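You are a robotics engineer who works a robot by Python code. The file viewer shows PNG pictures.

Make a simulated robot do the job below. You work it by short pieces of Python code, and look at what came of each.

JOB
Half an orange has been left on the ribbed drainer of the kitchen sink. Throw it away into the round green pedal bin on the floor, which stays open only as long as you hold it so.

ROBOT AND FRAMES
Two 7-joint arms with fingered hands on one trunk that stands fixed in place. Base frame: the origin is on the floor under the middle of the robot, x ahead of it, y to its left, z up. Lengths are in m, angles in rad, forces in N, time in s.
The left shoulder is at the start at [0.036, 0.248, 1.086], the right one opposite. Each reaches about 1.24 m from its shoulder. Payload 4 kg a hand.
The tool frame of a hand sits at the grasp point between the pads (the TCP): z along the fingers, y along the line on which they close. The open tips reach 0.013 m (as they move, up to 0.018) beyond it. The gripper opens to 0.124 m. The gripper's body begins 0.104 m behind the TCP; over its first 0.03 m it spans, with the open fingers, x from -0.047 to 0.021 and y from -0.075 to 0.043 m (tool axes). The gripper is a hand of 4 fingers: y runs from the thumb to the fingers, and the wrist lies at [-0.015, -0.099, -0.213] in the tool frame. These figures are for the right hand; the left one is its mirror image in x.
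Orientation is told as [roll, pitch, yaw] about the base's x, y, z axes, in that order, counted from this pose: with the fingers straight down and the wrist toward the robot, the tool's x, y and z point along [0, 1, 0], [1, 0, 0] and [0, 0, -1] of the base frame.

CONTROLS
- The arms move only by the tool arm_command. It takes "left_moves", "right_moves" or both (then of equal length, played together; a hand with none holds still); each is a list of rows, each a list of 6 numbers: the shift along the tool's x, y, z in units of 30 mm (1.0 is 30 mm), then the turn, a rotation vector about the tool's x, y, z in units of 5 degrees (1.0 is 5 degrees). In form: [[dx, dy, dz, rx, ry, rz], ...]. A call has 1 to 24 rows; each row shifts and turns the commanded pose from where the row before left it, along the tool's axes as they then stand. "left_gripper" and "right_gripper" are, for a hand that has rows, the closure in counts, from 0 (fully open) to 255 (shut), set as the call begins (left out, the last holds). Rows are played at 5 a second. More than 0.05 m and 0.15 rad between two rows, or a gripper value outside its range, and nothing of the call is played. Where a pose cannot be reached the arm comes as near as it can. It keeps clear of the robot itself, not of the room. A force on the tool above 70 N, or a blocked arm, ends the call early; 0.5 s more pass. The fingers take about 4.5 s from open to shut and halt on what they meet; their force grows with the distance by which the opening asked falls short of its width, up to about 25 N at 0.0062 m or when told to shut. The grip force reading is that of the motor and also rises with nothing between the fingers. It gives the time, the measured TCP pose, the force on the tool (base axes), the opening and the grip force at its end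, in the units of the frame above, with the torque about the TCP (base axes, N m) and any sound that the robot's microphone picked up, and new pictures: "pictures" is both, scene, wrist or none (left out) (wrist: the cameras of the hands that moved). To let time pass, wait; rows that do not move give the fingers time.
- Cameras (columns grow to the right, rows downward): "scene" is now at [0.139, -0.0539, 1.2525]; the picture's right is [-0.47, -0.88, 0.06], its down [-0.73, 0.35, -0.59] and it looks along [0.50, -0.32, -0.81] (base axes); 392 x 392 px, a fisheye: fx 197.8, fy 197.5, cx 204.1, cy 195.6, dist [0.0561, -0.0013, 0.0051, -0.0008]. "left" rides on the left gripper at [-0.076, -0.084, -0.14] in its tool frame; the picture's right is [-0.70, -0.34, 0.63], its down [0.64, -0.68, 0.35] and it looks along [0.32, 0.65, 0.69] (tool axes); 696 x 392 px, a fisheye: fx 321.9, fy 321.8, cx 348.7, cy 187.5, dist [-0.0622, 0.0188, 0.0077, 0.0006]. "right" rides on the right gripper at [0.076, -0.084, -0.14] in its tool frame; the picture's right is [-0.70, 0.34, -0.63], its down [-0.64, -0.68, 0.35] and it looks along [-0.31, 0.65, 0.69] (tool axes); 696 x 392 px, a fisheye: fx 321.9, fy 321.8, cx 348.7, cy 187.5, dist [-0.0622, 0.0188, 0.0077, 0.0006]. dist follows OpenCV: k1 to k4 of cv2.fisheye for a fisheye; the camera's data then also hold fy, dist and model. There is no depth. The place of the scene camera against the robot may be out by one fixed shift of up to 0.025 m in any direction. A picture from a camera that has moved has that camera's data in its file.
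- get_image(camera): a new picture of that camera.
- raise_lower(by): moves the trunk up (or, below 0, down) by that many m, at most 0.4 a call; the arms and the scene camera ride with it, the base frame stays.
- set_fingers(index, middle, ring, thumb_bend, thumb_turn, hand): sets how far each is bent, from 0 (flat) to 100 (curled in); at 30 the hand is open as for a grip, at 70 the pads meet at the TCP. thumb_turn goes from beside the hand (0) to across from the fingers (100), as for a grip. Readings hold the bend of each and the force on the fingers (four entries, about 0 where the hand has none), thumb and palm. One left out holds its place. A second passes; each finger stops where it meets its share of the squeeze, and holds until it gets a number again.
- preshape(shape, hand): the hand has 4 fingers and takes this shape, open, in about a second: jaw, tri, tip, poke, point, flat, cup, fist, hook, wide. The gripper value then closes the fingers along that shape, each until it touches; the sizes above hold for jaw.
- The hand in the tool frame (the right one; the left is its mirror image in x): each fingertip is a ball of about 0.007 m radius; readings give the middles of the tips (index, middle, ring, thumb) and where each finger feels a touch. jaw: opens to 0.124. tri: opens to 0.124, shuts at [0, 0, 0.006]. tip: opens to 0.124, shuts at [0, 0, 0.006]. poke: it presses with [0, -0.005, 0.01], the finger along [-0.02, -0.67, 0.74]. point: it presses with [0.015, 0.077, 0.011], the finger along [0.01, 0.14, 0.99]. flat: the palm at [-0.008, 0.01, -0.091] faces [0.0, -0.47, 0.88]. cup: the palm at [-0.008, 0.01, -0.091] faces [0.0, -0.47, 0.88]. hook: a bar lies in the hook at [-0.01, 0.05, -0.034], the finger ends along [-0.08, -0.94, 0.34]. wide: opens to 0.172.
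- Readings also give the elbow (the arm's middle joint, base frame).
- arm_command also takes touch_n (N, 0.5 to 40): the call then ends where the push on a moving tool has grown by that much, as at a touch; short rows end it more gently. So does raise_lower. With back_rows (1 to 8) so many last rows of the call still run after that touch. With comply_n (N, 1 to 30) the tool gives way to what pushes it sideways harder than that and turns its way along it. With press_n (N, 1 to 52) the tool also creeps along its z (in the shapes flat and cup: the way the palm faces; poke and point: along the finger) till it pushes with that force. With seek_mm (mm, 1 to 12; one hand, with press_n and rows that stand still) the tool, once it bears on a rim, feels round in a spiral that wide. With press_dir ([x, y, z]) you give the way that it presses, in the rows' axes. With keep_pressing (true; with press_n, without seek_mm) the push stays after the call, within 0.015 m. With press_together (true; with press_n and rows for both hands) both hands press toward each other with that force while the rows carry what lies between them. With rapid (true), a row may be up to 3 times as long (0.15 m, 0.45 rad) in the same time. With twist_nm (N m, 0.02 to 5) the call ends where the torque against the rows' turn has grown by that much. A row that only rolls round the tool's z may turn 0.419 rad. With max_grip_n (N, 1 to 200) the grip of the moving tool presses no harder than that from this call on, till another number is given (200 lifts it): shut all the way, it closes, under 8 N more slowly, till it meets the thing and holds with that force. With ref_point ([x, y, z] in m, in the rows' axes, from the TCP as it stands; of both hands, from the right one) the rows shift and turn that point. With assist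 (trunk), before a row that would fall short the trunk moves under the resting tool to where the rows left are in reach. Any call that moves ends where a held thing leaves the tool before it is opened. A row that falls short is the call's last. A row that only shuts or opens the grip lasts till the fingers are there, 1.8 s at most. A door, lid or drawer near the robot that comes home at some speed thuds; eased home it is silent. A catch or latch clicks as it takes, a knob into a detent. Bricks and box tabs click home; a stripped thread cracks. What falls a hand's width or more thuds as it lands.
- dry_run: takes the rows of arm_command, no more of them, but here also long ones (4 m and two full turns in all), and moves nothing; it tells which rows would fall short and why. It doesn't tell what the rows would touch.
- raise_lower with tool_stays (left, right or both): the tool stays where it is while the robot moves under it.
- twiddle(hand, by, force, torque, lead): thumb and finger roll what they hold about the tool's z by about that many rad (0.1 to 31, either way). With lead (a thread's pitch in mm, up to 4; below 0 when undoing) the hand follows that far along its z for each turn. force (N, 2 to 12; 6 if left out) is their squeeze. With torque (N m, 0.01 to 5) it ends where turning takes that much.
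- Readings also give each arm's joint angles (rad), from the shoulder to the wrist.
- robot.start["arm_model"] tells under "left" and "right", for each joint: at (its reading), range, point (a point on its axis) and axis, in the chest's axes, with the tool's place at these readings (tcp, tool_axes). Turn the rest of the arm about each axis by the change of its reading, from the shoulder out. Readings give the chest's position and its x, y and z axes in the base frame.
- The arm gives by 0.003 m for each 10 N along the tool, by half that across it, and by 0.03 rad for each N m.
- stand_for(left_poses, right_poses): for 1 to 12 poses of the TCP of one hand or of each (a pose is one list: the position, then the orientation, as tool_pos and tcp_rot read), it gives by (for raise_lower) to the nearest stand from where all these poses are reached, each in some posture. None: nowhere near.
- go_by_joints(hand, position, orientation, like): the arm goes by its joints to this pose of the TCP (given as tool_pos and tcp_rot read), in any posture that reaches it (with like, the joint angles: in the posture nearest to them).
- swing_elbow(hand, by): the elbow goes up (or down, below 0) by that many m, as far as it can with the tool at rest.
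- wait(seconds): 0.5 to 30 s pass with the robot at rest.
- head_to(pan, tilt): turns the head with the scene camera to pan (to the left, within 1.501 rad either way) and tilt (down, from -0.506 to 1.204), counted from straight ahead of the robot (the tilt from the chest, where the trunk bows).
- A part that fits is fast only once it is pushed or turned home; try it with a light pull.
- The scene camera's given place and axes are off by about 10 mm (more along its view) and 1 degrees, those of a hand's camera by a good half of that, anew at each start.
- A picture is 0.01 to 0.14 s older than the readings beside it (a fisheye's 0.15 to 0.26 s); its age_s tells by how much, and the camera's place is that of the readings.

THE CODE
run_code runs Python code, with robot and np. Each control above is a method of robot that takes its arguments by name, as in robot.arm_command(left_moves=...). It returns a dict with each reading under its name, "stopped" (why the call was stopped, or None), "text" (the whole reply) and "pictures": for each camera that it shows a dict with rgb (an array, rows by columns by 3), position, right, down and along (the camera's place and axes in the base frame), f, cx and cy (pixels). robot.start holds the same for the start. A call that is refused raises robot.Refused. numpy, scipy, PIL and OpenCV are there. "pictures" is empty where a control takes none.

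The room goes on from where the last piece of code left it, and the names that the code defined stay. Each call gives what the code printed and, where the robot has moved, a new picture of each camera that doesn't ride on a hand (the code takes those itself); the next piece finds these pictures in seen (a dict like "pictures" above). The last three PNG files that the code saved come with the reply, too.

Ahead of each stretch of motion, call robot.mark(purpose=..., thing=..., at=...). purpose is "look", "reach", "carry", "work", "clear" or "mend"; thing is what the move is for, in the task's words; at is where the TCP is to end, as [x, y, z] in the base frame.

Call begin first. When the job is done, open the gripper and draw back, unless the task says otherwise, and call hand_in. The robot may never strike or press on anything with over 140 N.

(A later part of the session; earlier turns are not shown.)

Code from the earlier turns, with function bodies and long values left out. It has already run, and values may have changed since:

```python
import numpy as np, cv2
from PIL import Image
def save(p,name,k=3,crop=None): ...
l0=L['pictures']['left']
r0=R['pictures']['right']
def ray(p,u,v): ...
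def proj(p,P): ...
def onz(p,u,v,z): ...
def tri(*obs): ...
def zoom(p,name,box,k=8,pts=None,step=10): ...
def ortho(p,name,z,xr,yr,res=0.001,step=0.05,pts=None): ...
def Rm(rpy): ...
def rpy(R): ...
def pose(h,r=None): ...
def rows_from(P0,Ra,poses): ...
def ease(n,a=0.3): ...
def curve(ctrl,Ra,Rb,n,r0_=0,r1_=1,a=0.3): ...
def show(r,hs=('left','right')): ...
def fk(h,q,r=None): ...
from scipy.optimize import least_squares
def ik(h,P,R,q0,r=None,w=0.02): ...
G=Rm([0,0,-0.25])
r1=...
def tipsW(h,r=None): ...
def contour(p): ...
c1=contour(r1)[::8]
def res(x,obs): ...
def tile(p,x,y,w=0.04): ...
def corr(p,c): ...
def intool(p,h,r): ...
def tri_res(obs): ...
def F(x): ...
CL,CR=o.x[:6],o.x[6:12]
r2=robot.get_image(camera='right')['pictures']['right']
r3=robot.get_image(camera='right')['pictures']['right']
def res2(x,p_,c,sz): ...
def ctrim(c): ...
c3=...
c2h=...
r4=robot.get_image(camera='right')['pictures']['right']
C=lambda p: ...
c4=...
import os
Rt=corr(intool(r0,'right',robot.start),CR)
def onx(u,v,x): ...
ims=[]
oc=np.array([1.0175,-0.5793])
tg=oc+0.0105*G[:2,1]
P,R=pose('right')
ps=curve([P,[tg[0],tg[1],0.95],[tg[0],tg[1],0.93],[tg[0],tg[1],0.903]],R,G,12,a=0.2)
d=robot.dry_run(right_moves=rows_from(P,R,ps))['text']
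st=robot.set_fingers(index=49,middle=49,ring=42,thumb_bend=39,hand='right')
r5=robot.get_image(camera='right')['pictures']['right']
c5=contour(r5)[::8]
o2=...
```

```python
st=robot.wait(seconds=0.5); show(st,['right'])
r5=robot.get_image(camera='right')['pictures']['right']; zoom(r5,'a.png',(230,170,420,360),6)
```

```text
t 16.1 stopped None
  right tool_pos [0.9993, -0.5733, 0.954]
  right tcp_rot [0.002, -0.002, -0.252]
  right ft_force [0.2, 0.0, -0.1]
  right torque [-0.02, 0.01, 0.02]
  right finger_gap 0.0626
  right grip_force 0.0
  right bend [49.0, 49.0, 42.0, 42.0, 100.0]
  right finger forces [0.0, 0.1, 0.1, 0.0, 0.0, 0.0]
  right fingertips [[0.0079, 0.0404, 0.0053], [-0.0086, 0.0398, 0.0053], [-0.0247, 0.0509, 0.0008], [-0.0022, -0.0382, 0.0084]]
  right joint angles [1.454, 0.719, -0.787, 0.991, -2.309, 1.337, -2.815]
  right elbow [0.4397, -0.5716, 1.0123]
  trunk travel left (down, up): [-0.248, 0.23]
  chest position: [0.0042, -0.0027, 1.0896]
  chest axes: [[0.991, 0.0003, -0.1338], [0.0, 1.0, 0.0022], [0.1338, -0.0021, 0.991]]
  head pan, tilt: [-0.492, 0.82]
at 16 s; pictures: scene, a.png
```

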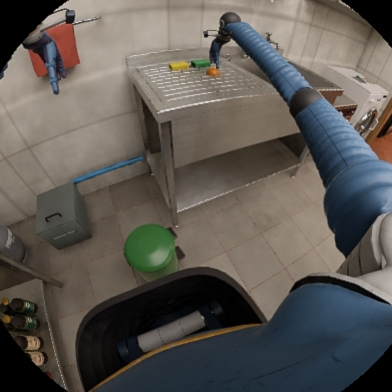

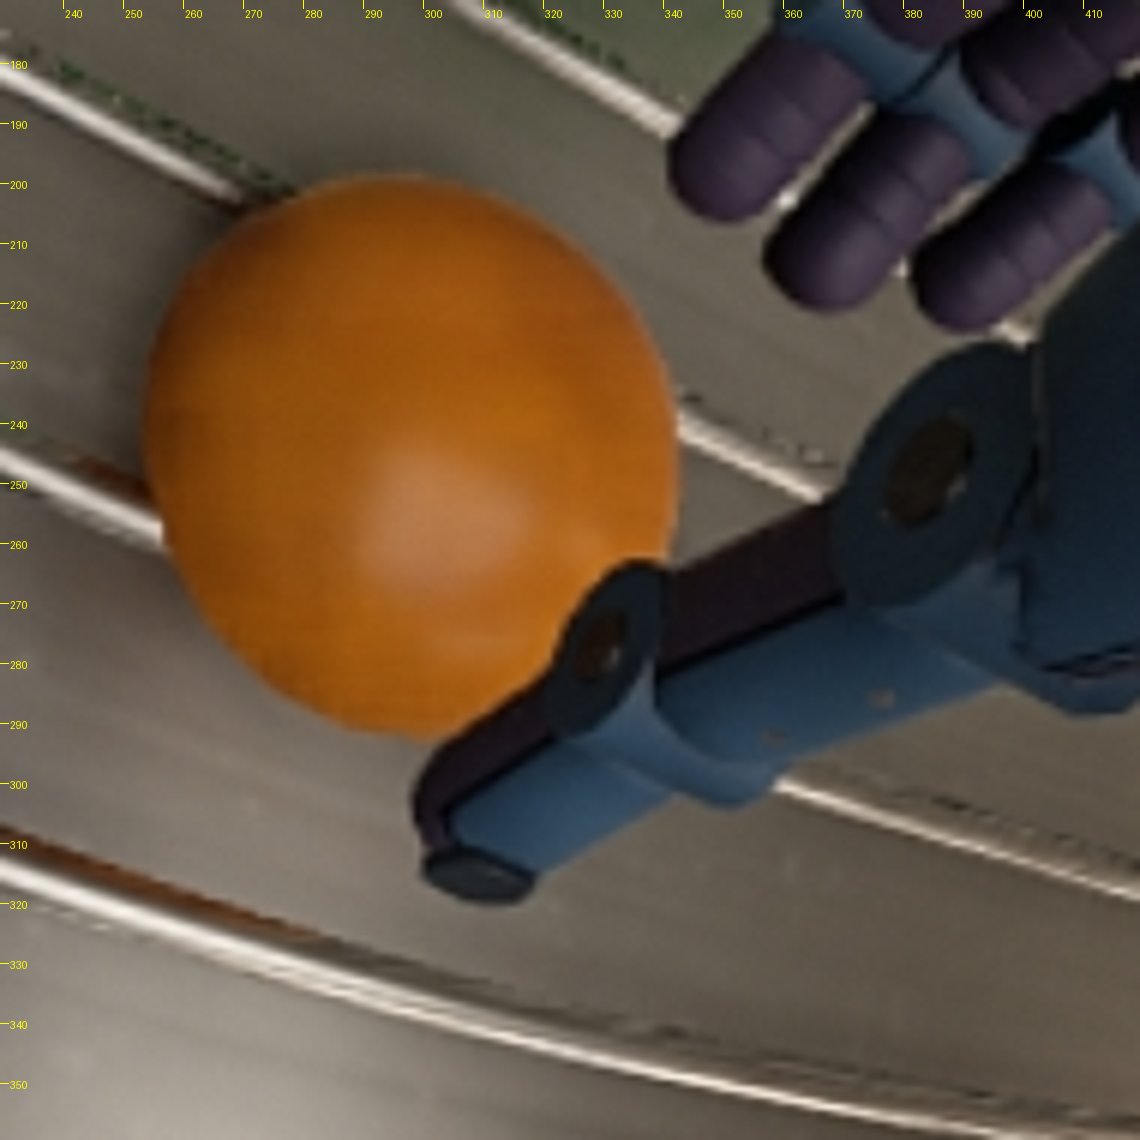

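```python
c5=np.array([(295,198),(280,200.7),(268,206.5),(258,217),(253.5,230),(252.8,243),(256.5,259),(265,275),(275,285),(286,290.7),(298,292.3),(310,200.3),(322,206.3),(332,215.5),(339,227),(342.3,241),(342,255)])
o2=least_squares(lambda y:res(np.array([y[0],y[1],0.895,y[2],y[3]]),[(C(r5),c5)]),[1.01,-0.572,0.034,0.033],x_scale=0.001); print(o2.x.round(4),o2.fun.std().round(2))
oc=o2.x[:2]; tg=oc+0.0085*G[:2,1]
P,R=pose('right')
ps=curve([P,[tg[0],tg[1],0.953],[tg[0],tg[1],0.935]],R,G,7,a=0.5)
st=robot.arm_command(right_moves=rows_from(P,R,ps),right_gripper=56,max_grip_n=14); show(st,['right'])
if abs(st['right_fingertips'][3][1]+0.0565)<0.002:
    st=robot.set_fingers(index=48,middle=48,hand='right'); show(st,['right'])
r6=robot.get_image(camera='right')['pictures']['right']; zoom(r6,'a.png',(230,170,420,370),6)
```

```text
[ 1.0178 -0.577   0.0356  0.034 ] 0.31
t 17.8 stopped None
  right tool_pos [1.0266, -0.5793, 0.9354]
  right tcp_rot [0.002, -0.001, -0.25]
  right ft_force [-0.1, -0.7, 0.5]
  right torque [-0.01, 0.0, -0.01]
  right finger_gap 0.0974
  right grip_force 0.0
  right bend [39.0, 39.0, 39.0, 38.0, 99.0]
  right finger forces [0.0, 0.0, 0.0, 0.0, 0.1, 0.0]
  right fingertips [[0.0081, 0.0558, 0.0046], [-0.0086, 0.0548, 0.005], [-0.0244, 0.0557, -0.0004], [-0.0002, -0.056, 0.0039]]
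  right joint angles [1.484, 0.663, -0.806, 0.852, -2.313, 1.271, -2.869]
  right elbow [0.4575, -0.5492, 1.0202]
  right joints allow a turn about the tool's z of: [1.222, 0.0]
  trunk travel left (down, up): [-0.248, 0.23]
  chest position: [0.0044, -0.0025, 1.0896]
  chest axes: [[0.991, 0.0003, -0.1339], [0.0, 1.0, 0.002], [0.1339, -0.002, 0.991]]
  head pan, tilt: [-0.492, 0.82]
t 18.7 stopped None
  right tool_pos [1.0266, -0.5794, 0.9354]
  right tcp_rot [0.002, -0.002, -0.252]
  right ft_force [-0.2, -0.2, -0.2]
  right torque [0.02, 0.0, -0.02]
  right finger_gap 0.0836
  right grip_force 0.1
  right bend [48.0, 48.0, 39.0, 42.0, 99.0]
  right finger forces [0.0, 0.0, 0.1, 0.1, 0.0, 0.0]
  right fingertips [[0.0078, 0.0405, 0.0044], [-0.009, 0.0403, 0.0046], [-0.0244, 0.0557, -0.0004], [0.0002, -0.0573, 0.0038]]
  right joint angles [1.484, 0.663, -0.806, 0.852, -2.314, 1.271, -2.869]
  right elbow [0.4575, -0.5492, 1.0202]
  trunk travel left (down, up): [-0.248, 0.23]
  chest position: [0.0044, -0.0026, 1.0896]
  chest axes: [[0.991, 0.0003, -0.1339], [0.0, 1.0, 0.0021], [0.1339, -0.0021, 0.991]]
  head pan, tilt: [-0.492, 0.82]
at 19 s; pictures: scene, a.png
```

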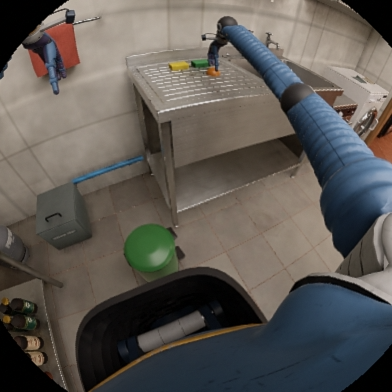

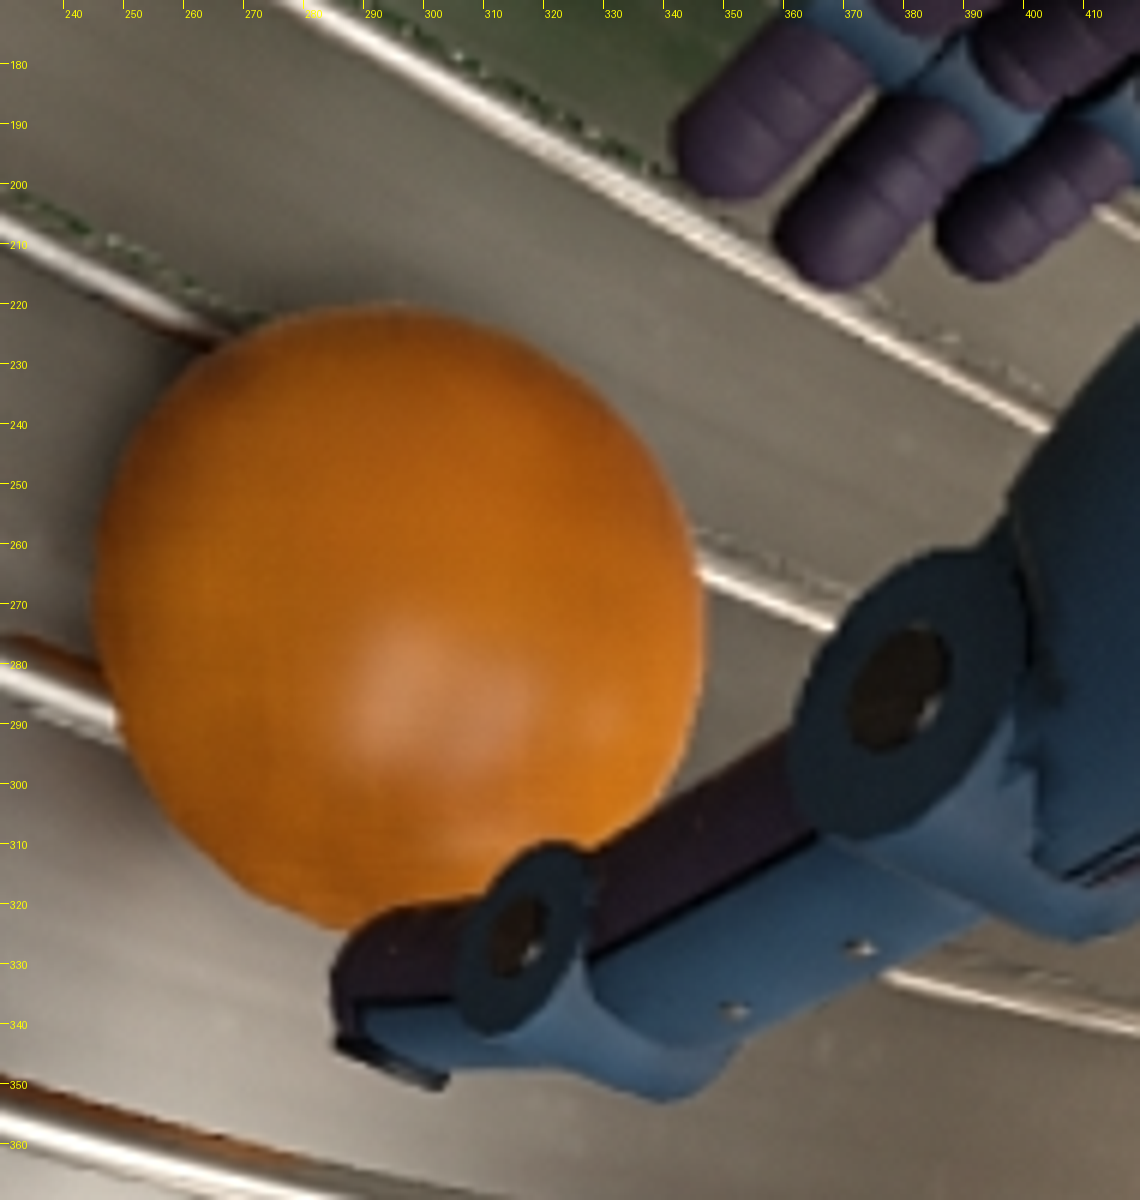

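```python
P,R=pose('right')
t2=P+0.003*G[:,1]; t2[2]=0.902
ps=curve([P,[t2[0],t2[1],0.912]],R,G,6,a=0.15)+[(np.array([t2[0],t2[1],z]),G) for z in np.arange(0.9105,0.902,-0.0015)]
st=robot.arm_command(right_moves=rows_from(P,R,ps),touch_n=2); show(st,['right'])
if st['right_tool_pos'][2]<0.9095:
    st=robot.set_fingers(index=70,middle=70,hand='right'); show(st,['right'])
r7=robot.get_image(camera='right')['pictures']['right']; zoom(r7,'a.png',(230,170,420,370),6)
```

```text
t 21.5 stopped stopped in row 11 (right hand): the force on the tool changed by as much as was asked; the commanded pose now lies on the row's line, as far along as the tool got
  right tool_pos [1.0283, -0.5802, 0.9082]
  right tcp_rot [-0.007, 0.001, -0.252]
  right ft_force [-1.4, 1.1, 1.1]
  right torque [0.01, 0.02, 0.02]
  right finger_gap 0.0837
  right grip_force 0.8
  right bend [48.0, 48.0, 39.0, 42.0, 99.0]
  right finger forces [0.1, 0.0, 0.0, 0.1, 1.3, 0.0]
  right fingertips [[0.0078, 0.0405, 0.0044], [-0.009, 0.0403, 0.0046], [-0.0244, 0.0557, -0.0004], [0.0002, -0.0573, 0.0038]]
  right joint angles [1.457, 0.663, -0.819, 0.846, -2.313, 1.241, -2.866]
  right elbow [0.4551, -0.5478, 1.0056]
  right_touch: [-, -, -, [0.0017, -0.0432, -0.0049]]
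  right joints allow a turn about the tool's z of: [1.222, 0.0]
  trunk travel left (down, up): [-0.248, 0.23]
  chest position: [0.0041, -0.0024, 1.0896]
  chest axes: [[0.991, 0.0003, -0.1337], [0.0, 1.0, 0.002], [0.1337, -0.0019, 0.991]]
  head pan, tilt: [-0.492, 0.82]
  stopped in row 11 (right hand): the force on the tool changed by as much as was asked; the commanded pose now lies on the row's line, as far along as the tool got
t 22.8 stopped None
  right tool_pos [1.0293, -0.5802, 0.9105]
  right tcp_rot [-0.007, -0.008, -0.25]
  right ft_force [2.7, -0.1, 6.5]
  right torque [0.01, -0.22, 0.01]
  right finger_gap 0.0709
  right grip_force 3.4
  right bend [54.0, 54.0, 39.0, 42.0, 99.0]
  right finger forces [6.3, 0.0, 0.1, 0.1, 0.0, 0.1]
  right fingertips [[0.0137, 0.0275, 0.0089], [-0.008, 0.0301, 0.0078], [-0.0244, 0.0557, -0.0004], [0.0002, -0.0573, 0.0038]]
  right joint angles [1.459, 0.663, -0.819, 0.846, -2.316, 1.236, -2.864]
  right elbow [0.4559, -0.546, 1.0122]
  right_touch: [[0.0093, 0.0297, 0.0161], -, -, -]
  trunk travel left (down, up): [-0.248, 0.23]
  chest position: [0.0029, -0.0005, 1.0902]
  chest axes: [[0.9911, 0.0004, -0.1333], [-0.0001, 1.0, 0.0015], [0.1333, -0.0015, 0.9911]]
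  head pan, tilt: [-0.492, 0.82]
at 23 s; pictures: scene, a.png
```

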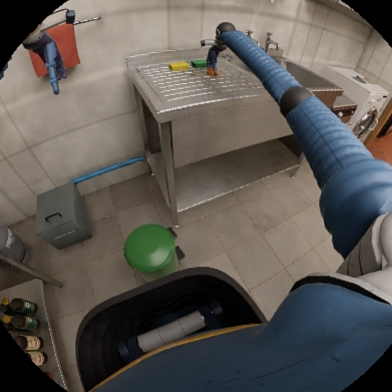

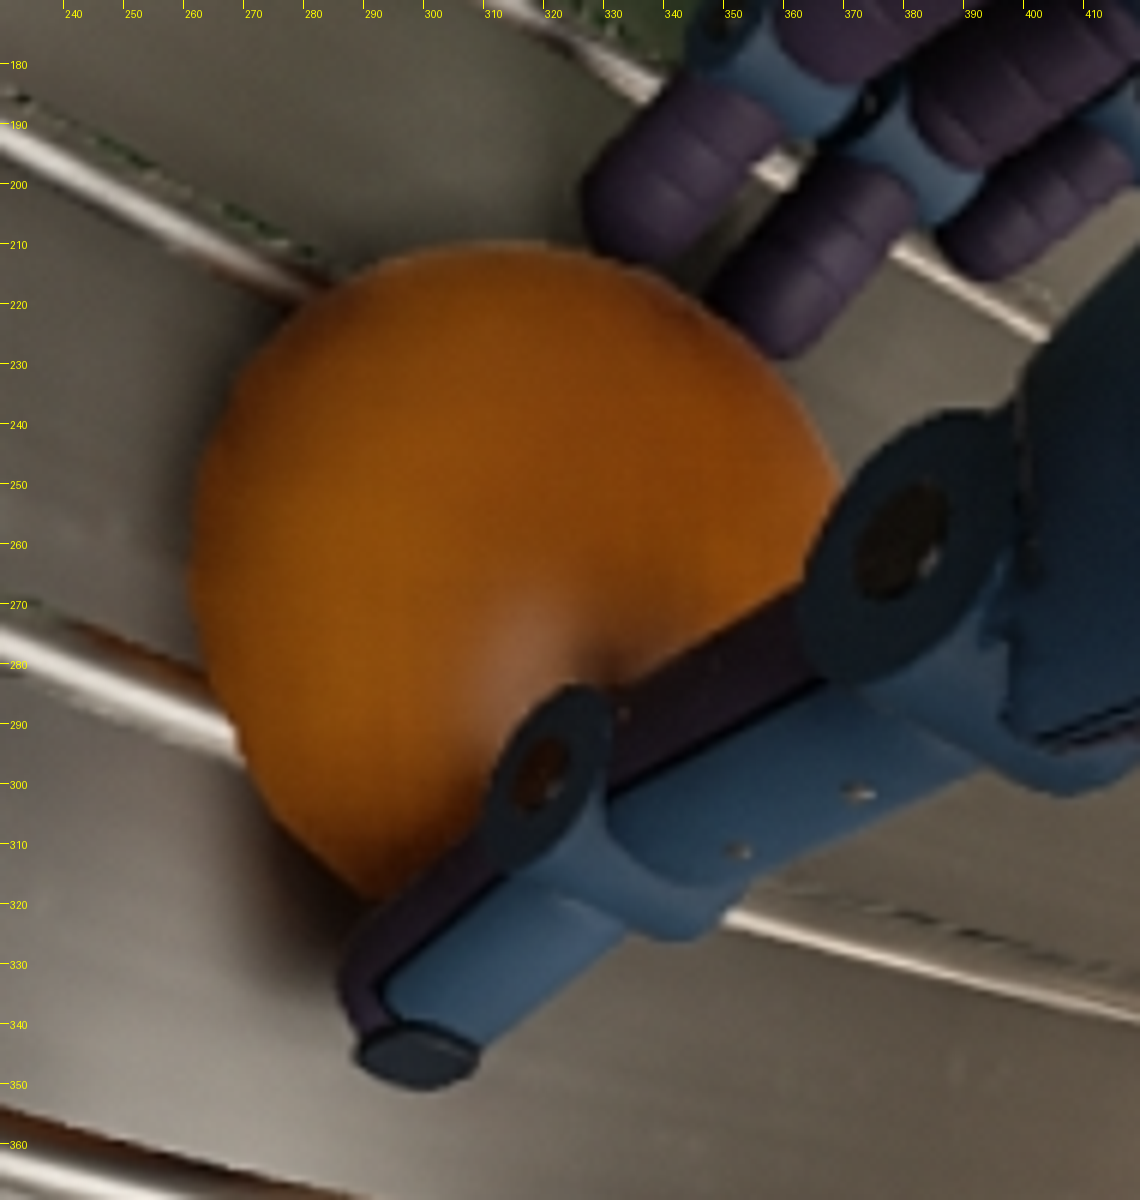

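```python
st=robot.set_fingers(index=51,middle=51,thumb_bend=38,hand='right'); show(st,['right'])
st=robot.arm_command(right_moves=[[0,0,-0.045,0,0,0]]*3+[[0]*6]*6); show(st,['right'])
r8=robot.get_image(camera='right')['pictures']['right']; zoom(r8,'a.png',(230,170,420,380),6)
```

```text
t 24.1 stopped None
  right tool_pos [1.0284, -0.5823, 0.9131]
  right tcp_rot [-0.005, -0.008, -0.252]
  right ft_force [-1.8, -0.5, 7.5]
  right torque [0.0, -0.21, 0.01]
  right finger_gap 0.0849
  right grip_force 4.0
  right bend [50.0, 51.0, 39.0, 34.0, 99.0]
  right finger forces [7.0, 0.0, 0.0, 0.0, 0.0, 0.0]
  right fingertips [[0.0142, 0.0349, 0.0087], [-0.0091, 0.0366, 0.0052], [-0.0244, 0.0557, -0.0004], [-0.0004, -0.0639, 0.0024]]
  right joint angles [1.459, 0.663, -0.817, 0.848, -2.314, 1.236, -2.862]
  right elbow [0.4544, -0.5464, 1.008]
  right_touch: [[0.011, 0.0368, 0.0164], -, -, -]
  trunk travel left (down, up): [-0.248, 0.23]
  chest position: [0.0024, -0.0007, 1.0902]
  chest axes: [[0.9911, 0.0001, -0.1329], [0.0001, 1.0, 0.0017], [0.1329, -0.0017, 0.9911]]
  head pan, tilt: [-0.492, 0.82]
t 26.4 stopped None
  right tool_pos [1.029, -0.58, 0.9122]
  right tcp_rot [-0.004, 0.002, -0.251]
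  right ft_force [-0.1, 0.3, 0.0]
  right torque [0.03, 0.0, 0.02]
  right finger_gap 0.0913
  right grip_force 0.2
  right bend [47.0, 51.0, 39.0, 32.0, 99.0]
  right finger forces [0.1, 0.0, 0.0, 0.0, 0.0, 0.1]
  right fingertips [[0.0164, 0.039, 0.009], [-0.0091, 0.0366, 0.0052], [-0.0244, 0.0557, -0.0004], [-0.0011, -0.0648, 0.0035]]
  right joint angles [1.464, 0.661, -0.819, 0.843, -2.313, 1.244, -2.866]
  right elbow [0.4561, -0.5468, 1.0113]
  right joints allow a turn about the tool's z of: [1.222, 0.0]
  trunk travel left (down, up): [-0.248, 0.23]
  chest position: [0.0038, -0.0024, 1.0888]
  chest axes: [[0.991, 0.0003, -0.1339], [0.0, 1.0, 0.0021], [0.1339, -0.002, 0.991]]
  head pan, tilt: [-0.492, 0.82]
at 26 s; pictures: scene, a.png
```

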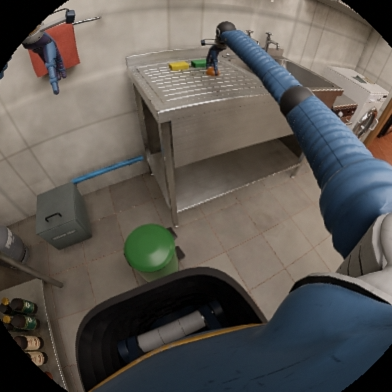

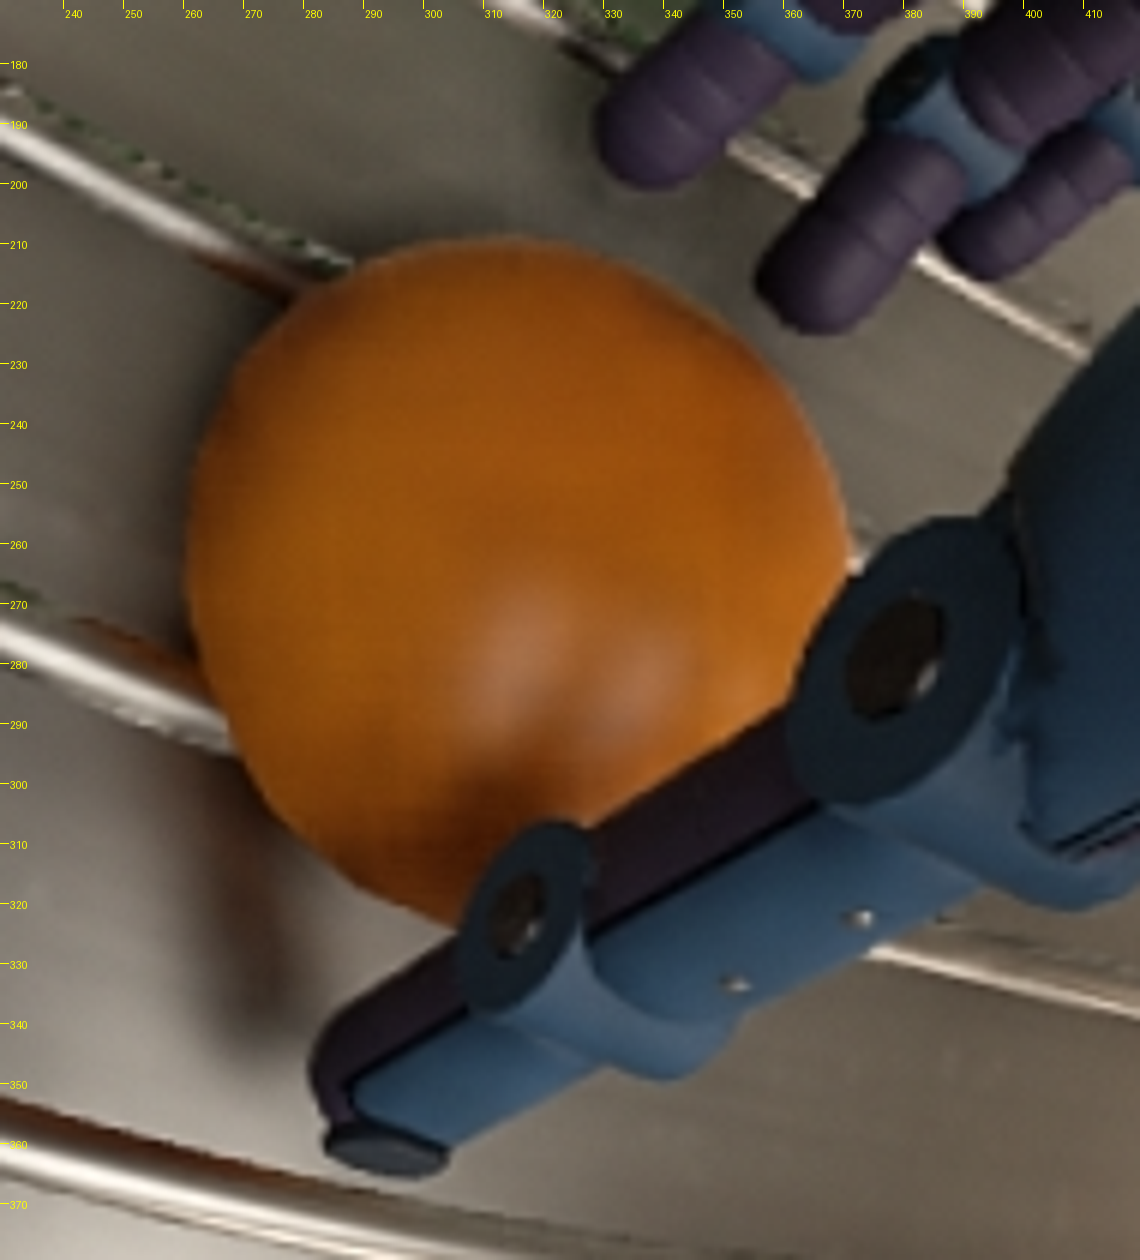

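```python
c8=np.array([(313,208.5),(296,211),(281,218.5),(269,230),(262,245),(260,262),(262,279),(268,294),(278,308),(290,318),(304,323.5),(330,211),(346,218.5),(359,230),(367.5,245),(371,260)])
o2=least_squares(lambda y:res(np.array([y[0],y[1],0.895,y[2],y[3]]),[(C(r8),c8)]),[1.01,-0.572,0.034,0.033],x_scale=0.001); print(o2.x.round(4),o2.fun.std().round(2))
oc=o2.x[:2]
print('corner',tri((C(r0),165,56),(corr(l0,CL),641,116)))
ortho(C(r0),'a.png',0.895,(0.66,0.9),(-0.7,-0.18),0.0005,step=0.02)
zoom(l0,'b.png',(560,20,696,170),7)
zoom(r2,'c.png',(335,105,495,225),7)
```

```text
[ 1.0224 -0.5778  0.0352  0.0347] 0.3
corner (array([ 0.744 , -0.2074,  0.8941]), array([0.0039, 0.0039]))
at 26 s; pictures: a.png, b.png, c.png
```

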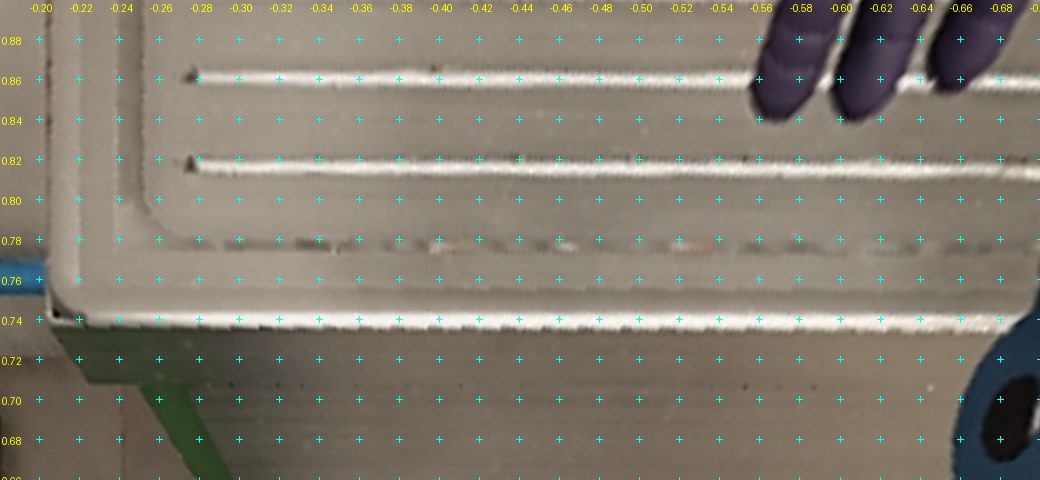

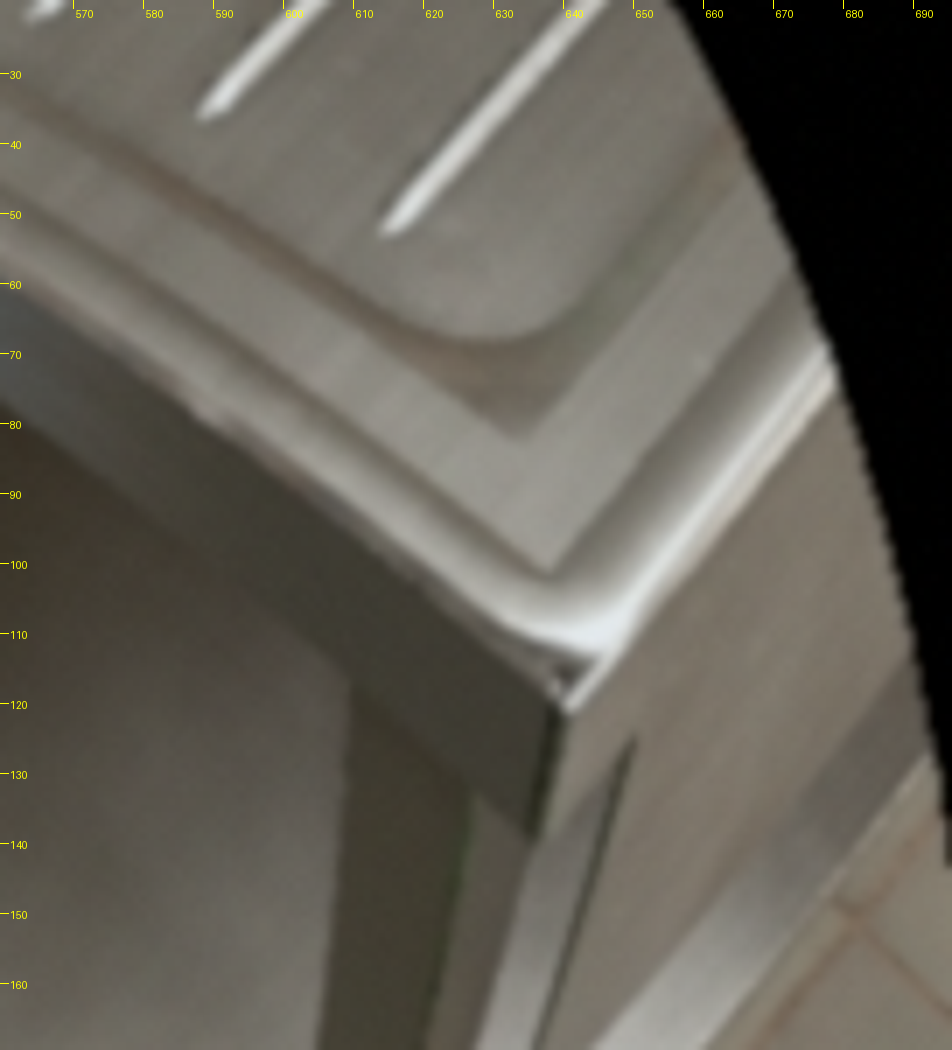

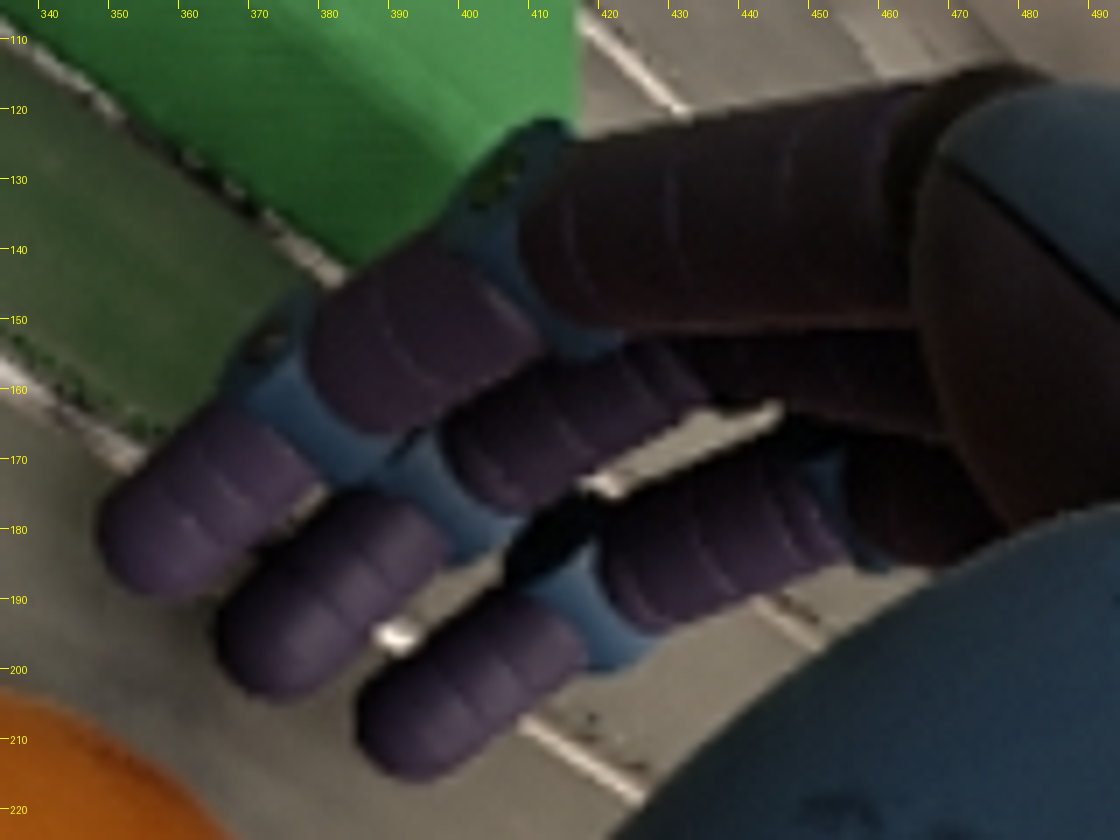

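```python
P,R=pose('right')
c_=P[:2]+0.0155*G[:2,1]; path=[]
for s_ in np.arange(0,0.32,0.001):
    yw=-0.25*max(0,1-s_/0.27); Rk=Rm([0,0,yw]); path.append((np.r_[c_-0.0155*Rk[:2,1],0.9115],Rk,c_.copy())); c_=c_-0.001*Rk[:2,1]
k1=next(i for i,x in enumerate(path) if x[2][0]<0.83)
ps=[path[int(round(e*k1))][:2] for e in ease(18,0.35)]
rr=[[0]*6]*2+rows_from(P,R,ps)
d=robot.dry_run(right_moves=rr)['text']; print(d,path[k1][2])
assert d.startswith('every')
robot.mark(purpose='mend',thing='half an orange',at=[0.745,-0.55,0.91])
st=robot.arm_command(right_moves=rr,right_gripper=56); show(st,['right'])
r9=robot.get_image(camera='right')['pictures']['right']; save(r9,'r.png',2)
ortho(C(r9),'a.png',0.895,(0.68,0.92),(-0.67,-0.43),0.0003,step=0.02,pts=tipsW('right'))
```

```text
every row is in reach
right fingertips at the last pose, as now bent (base frame): [[0.854, -0.537, 0.902], [0.851, -0.562, 0.906], [0.869, -0.579, 0.911], [0.749, -0.549, 0.907]] [ 0.82981555 -0.55146121]
t 30.9 stopped None
  right tool_pos [0.8147, -0.5525, 0.9124]
  right tcp_rot [-0.003, -0.004, -0.047]
  right ft_force [1.3, 0.5, 1.7]
  right torque [-0.05, 0.04, 0.0]
  right finger_gap 0.0985
  right grip_force 0.1
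  right bend [39.0, 38.0, 39.0, 38.0, 99.0]
  right finger forces [0.2, 0.2, 0.1, 0.0, 0.9, 0.1]
  right fingertips [[0.0077, 0.0544, 0.0057], [-0.0089, 0.0555, 0.0052], [-0.0244, 0.0557, -0.0004], [-0.0007, -0.0572, 0.004]]
  right joint angles [1.154, 1.089, -0.726, 1.627, -2.082, 1.326, -2.723]
  right elbow [0.2755, -0.7006, 0.9715]
  right_touch: [-, -, -, [0.0018, -0.0589, 0.0111]]
  right joints allow a turn about the tool's z of: [5.76, -0.175]
  trunk travel left (down, up): [-0.248, 0.23]
  chest position: [0.0035, -0.0031, 1.089]
  chest axes: [[0.9911, 0.0003, -0.133], [0.0, 1.0, 0.0027], [0.133, -0.0027, 0.9911]]
  head pan, tilt: [-0.492, 0.82]
at 31 s; pictures: scene, r.png, a.png
```

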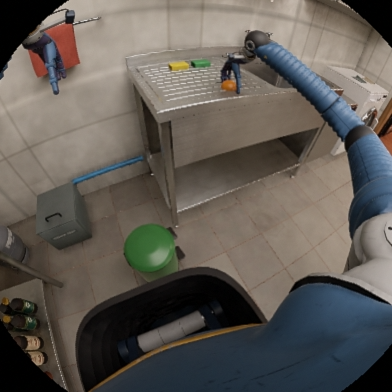

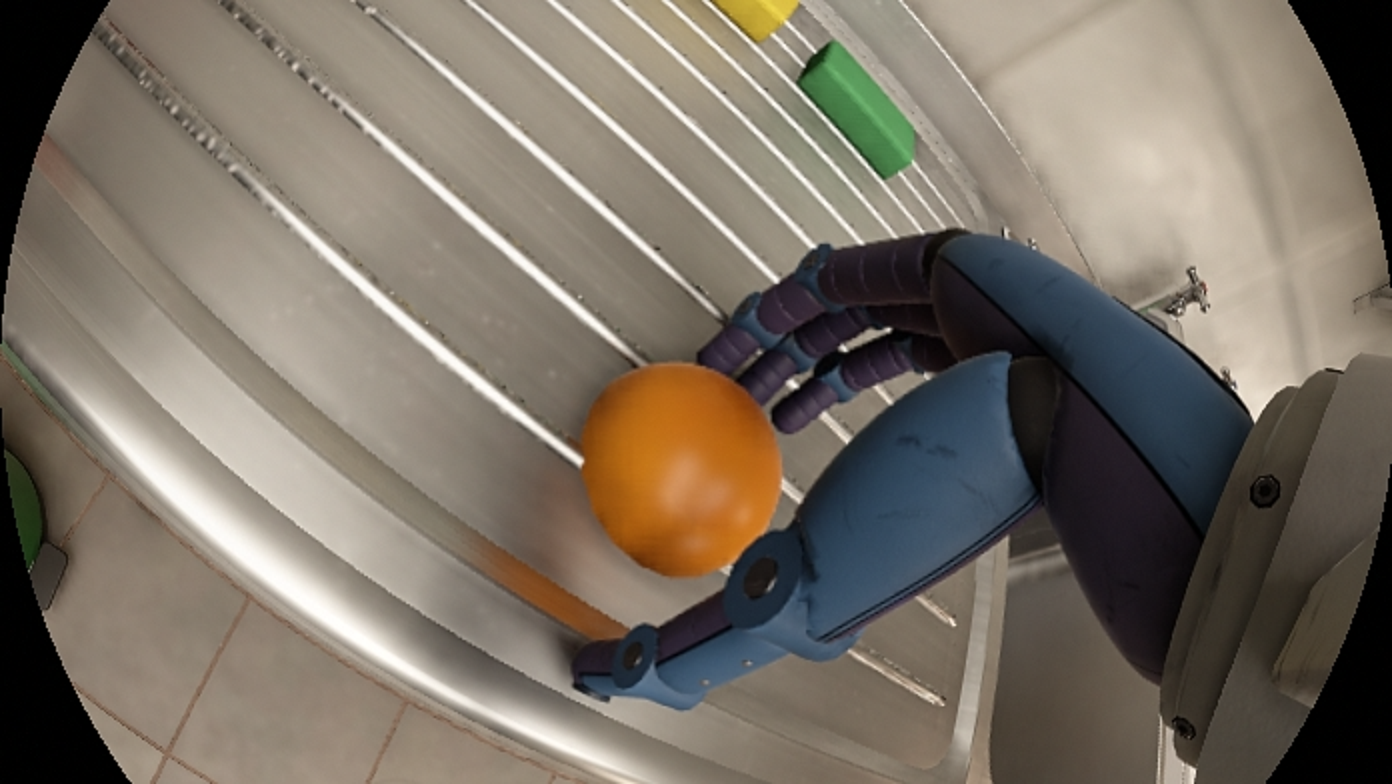

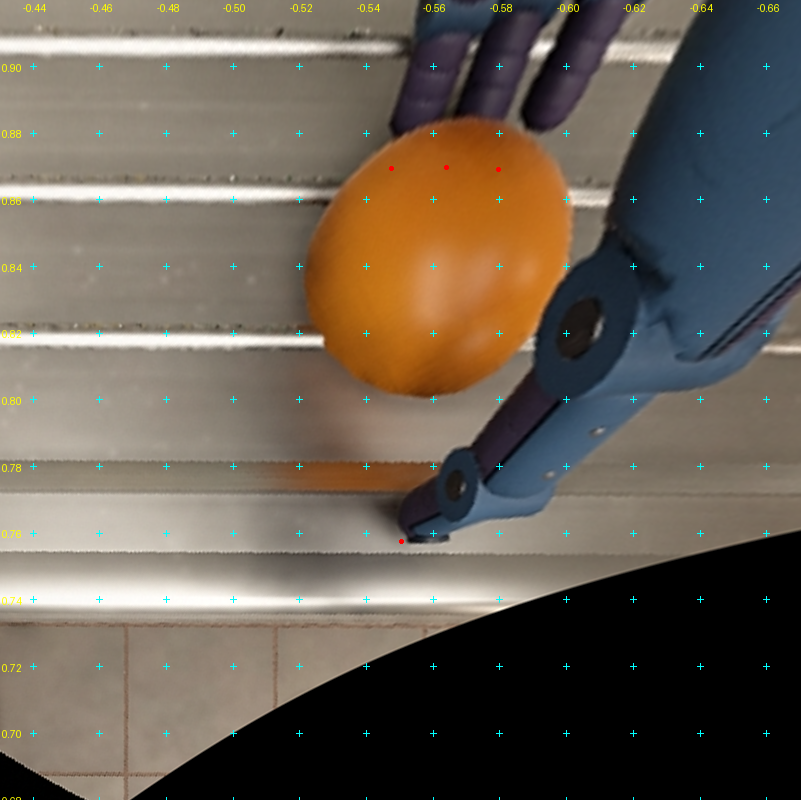

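```python
P,R=pose('right')
R2=Rm([0,0.04,-0.03]); R3=Rm([0,0.04,0])
A=np.array([0.811,-0.5524,0.9145]); B=np.array([0.742,-0.5515,0.9145])
ps=curve([P,A],R,R2,2,a=0.01)+curve([A,B],R2,R3,15,a=0.05)
print((A+R2@[0,-0.057,0.004]),(A+R2@[0,0.055,0.005]))
st=robot.arm_command(right_moves=rows_from(P,R,ps),touch_n=4); show(st,['right'])
r10=robot.get_image(camera='right')['pictures']['right']; save(r10,'r.png',2)
ortho(C(r10),'a.png',0.897,(0.68,0.92),(-0.67,-0.43),0.0003,step=0.02,pts=tipsW('right'))
```

```text
[ 0.75391134 -0.55068683  0.91278259] [ 0.86573142 -0.55404244  0.90730459]
t 33.5 stopped stopped in row 11 (right hand): the force on the tool changed by as much as was asked; the commanded pose now lies on the row's line, as far along as the tool got
  right tool_pos [0.7798, -0.5506, 0.9119]
  right tcp_rot [0.008, 0.042, -0.014]
  right ft_force [4.9, -0.2, 0.0]
  right torque [-0.02, -0.04, -0.01]
  right finger_gap 0.0952
  right grip_force 0.1
  right bend [38.0, 38.0, 39.0, 40.0, 98.0]
  right finger forces [2.3, 2.3, 0.1, 0.0, 0.1, 0.0]
  right fingertips [[0.0089, 0.0569, 0.0051], [-0.0089, 0.0563, 0.0043], [-0.0244, 0.0557, -0.0004], [0.0003, -0.0561, 0.0037]]
  right joint angles [1.115, 1.134, -0.695, 1.684, -2.019, 1.361, -2.737]
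  right elbow [0.2498, -0.7096, 0.9795]
  right_touch: [[0.0066, 0.0517, 0.0069], [-0.0091, 0.052, 0.0058], -, -]
  right joints allow a turn about the tool's z of: [5.76, -0.175]
  trunk travel left (down, up): [-0.249, 0.229]
  chest position: [0.0026, -0.003, 1.0899]
  chest axes: [[0.9912, 0.0003, -0.1322], [0.0001, 1.0, 0.0028], [0.1322, -0.0028, 0.9912]]
  head pan, tilt: [-0.492, 0.82]
  stopped in row 11 (right hand): the force on the tool changed by as much as was asked; the commanded pose now lies on the row's line, as far along as the tool got
at 34 s; pictures: scene, r.png, a.png
```

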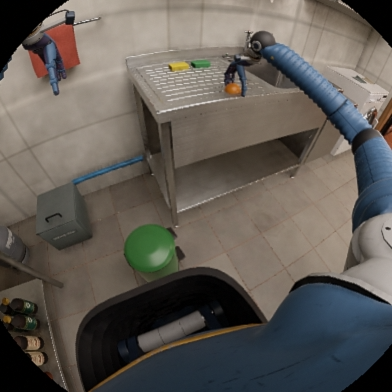

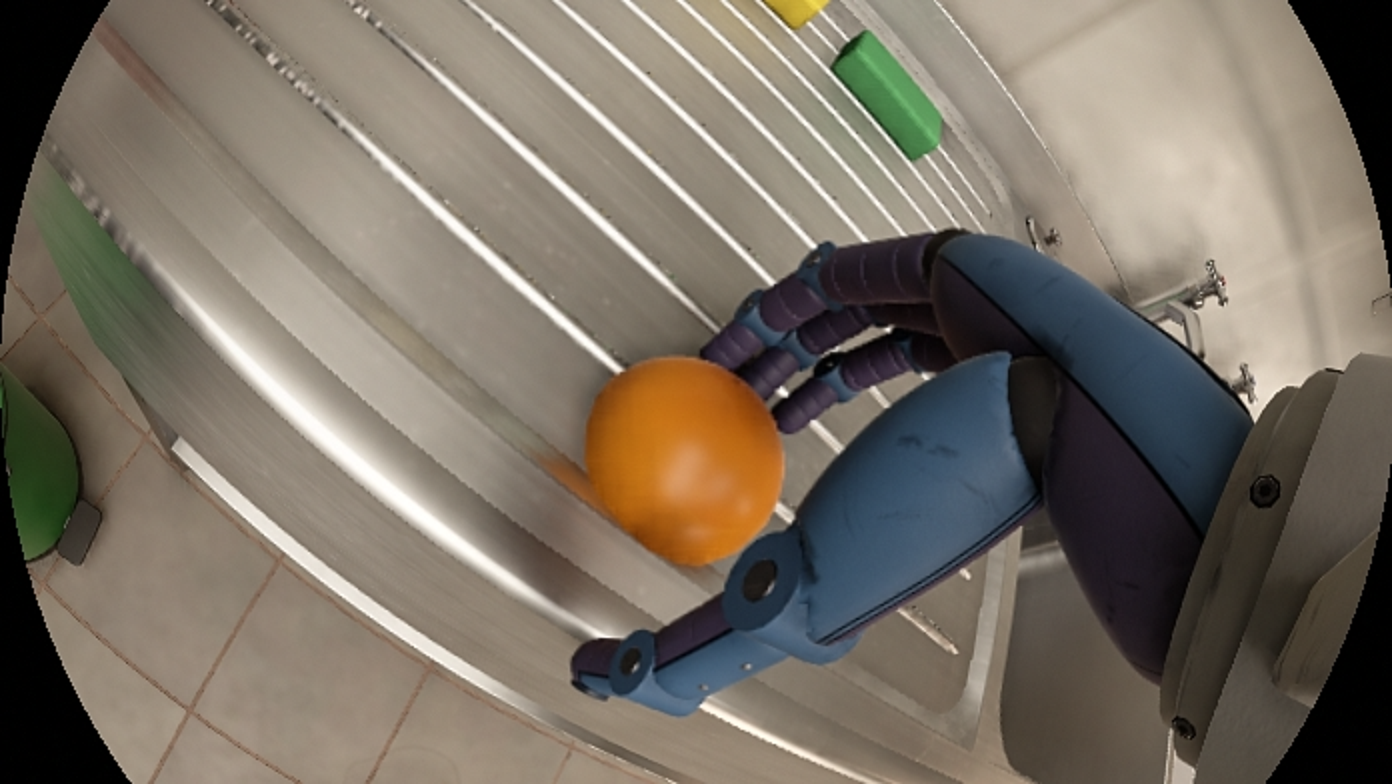

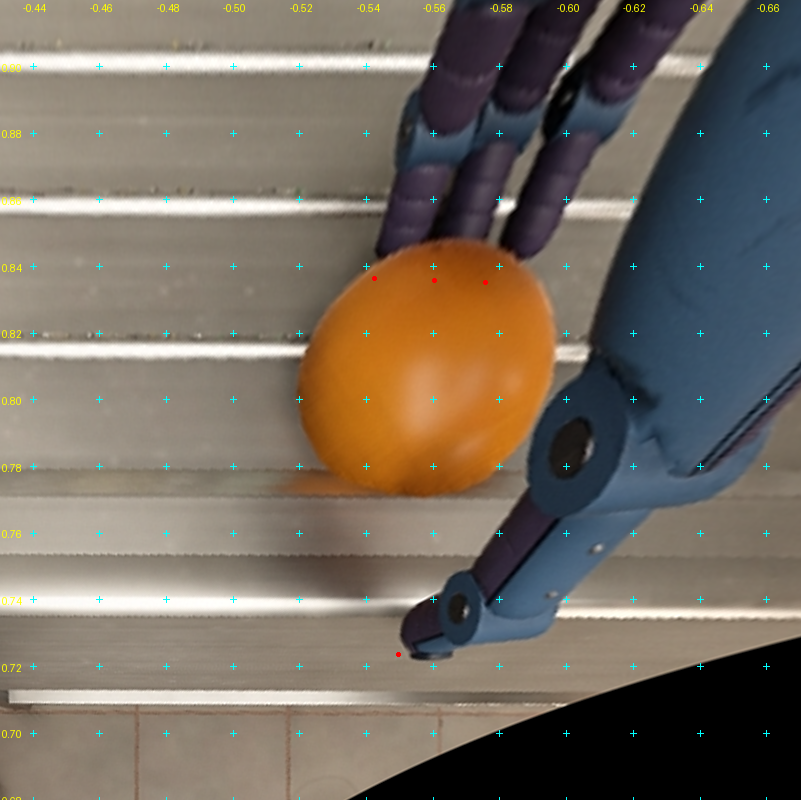

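```python
P,R=pose('right')
G=Rm([0,0,-0.015])
robot.mark(purpose='mend',thing='half an orange',at=[0.79,-0.551,0.909])
ps=curve([P,P+[0.005,0,0],P+[0.005,0,0.009]],R,G,4,a=0.3)
st=robot.arm_command(right_moves=rows_from(P,R,ps),right_gripper=0); show(st,['right'])
st=robot.set_fingers(index=24,middle=24,ring=20,hand='right'); show(st,['right'])
st=robot.set_fingers(thumb_bend=70,hand='right'); show(st,['right'])
r11=robot.get_image(camera='right')['pictures']['right']; zoom(r11,'a.png',(250,130,450,380),5)
```

```text
t 34.8 stopped None
  right tool_pos [0.7834, -0.5508, 0.9216]
  right tcp_rot [0.0, 0.002, -0.015]
  right ft_force [0.0, 1.2, -0.5]
  right torque [0.0, 0.02, 0.0]
  right finger_gap 0.1068
  right grip_force 0.2
  right bend [30.0, 30.0, 30.0, 3.0, 98.0]
  right finger forces [0.0, 0.0, 0.0, 0.0, 0.0, 0.1]
  right fingertips [[0.0079, 0.0687, 0.0054], [-0.0095, 0.0693, 0.0057], [-0.0265, 0.0699, -0.0002], [-0.0006, -0.0688, 0.0001]]
  right joint angles [1.115, 1.14, -0.689, 1.696, -2.037, 1.339, -2.73]
  right elbow [0.251, -0.7095, 0.9796]
  right joints allow a turn about the tool's z of: [5.76, -0.175]
  trunk travel left (down, up): [-0.249, 0.229]
  chest position: [0.0021, -0.003, 1.0899]
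  chest axes: [[0.9913, 0.0004, -0.1317], [0.0, 1.0, 0.0028], [0.1317, -0.0028, 0.9913]]
  head pan, tilt: [-0.492, 0.82]
t 36.1 stopped None
  right tool_pos [0.7835, -0.5507, 0.9219]
  right tcp_rot [-0.004, -0.004, -0.012]
  right ft_force [0.6, -0.4, 0.6]
  right torque [-0.01, 0.0, -0.04]
  right finger_gap 0.1343
  right grip_force 0.0
  right bend [24.0, 24.0, 21.0, 36.0, 98.0]
  right finger forces [0.1, 0.0, 0.0, 0.0, 0.1, 0.1]
  right fingertips [[0.0092, 0.0798, 0.0011], [-0.0089, 0.0826, 0.0057], [-0.0288, 0.0853, -0.0024], [-0.0006, -0.0688, 0.0001]]
  right joint angles [1.114, 1.141, -0.689, 1.702, -2.042, 1.333, -2.728]
  right elbow [0.2508, -0.7104, 0.9766]
  trunk travel left (down, up): [-0.249, 0.229]
  chest position: [0.0021, -0.003, 1.0899]
  chest axes: [[0.9913, 0.0004, -0.1317], [0.0, 1.0, 0.0028], [0.1317, -0.0028, 0.9913]]
  head pan, tilt: [-0.492, 0.82]
t 37.4 stopped None
  right tool_pos [0.7835, -0.5507, 0.9219]
  right tcp_rot [-0.004, -0.004, -0.012]
  right ft_force [0.2, 0.0, -0.7]
  right torque [-0.01, 0.01, 0.01]
  right finger_gap 0.1249
  right grip_force 0.0
  right bend [24.0, 24.0, 20.0, 33.0, 98.0]
  right finger forces [0.0, 0.0, 0.1, 0.0, 0.0, 0.1]
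  right fingertips [[0.0092, 0.0798, 0.0011], [-0.0089, 0.0826, 0.0057], [-0.0278, 0.088, -0.0031], [0.0008, -0.0603, 0.0049]]
  right joint angles [1.114, 1.141, -0.689, 1.702, -2.042, 1.333, -2.728]
  right elbow [0.2508, -0.7104, 0.9766]
  trunk travel left (down, up): [-0.249, 0.229]
  chest position: [0.0021, -0.003, 1.0899]
  chest axes: [[0.9913, 0.0004, -0.1317], [0.0, 1.0, 0.0028], [0.1317, -0.0028, 0.9913]]
  head pan, tilt: [-0.492, 0.82]
at 37 s; pictures: scene, a.png
```

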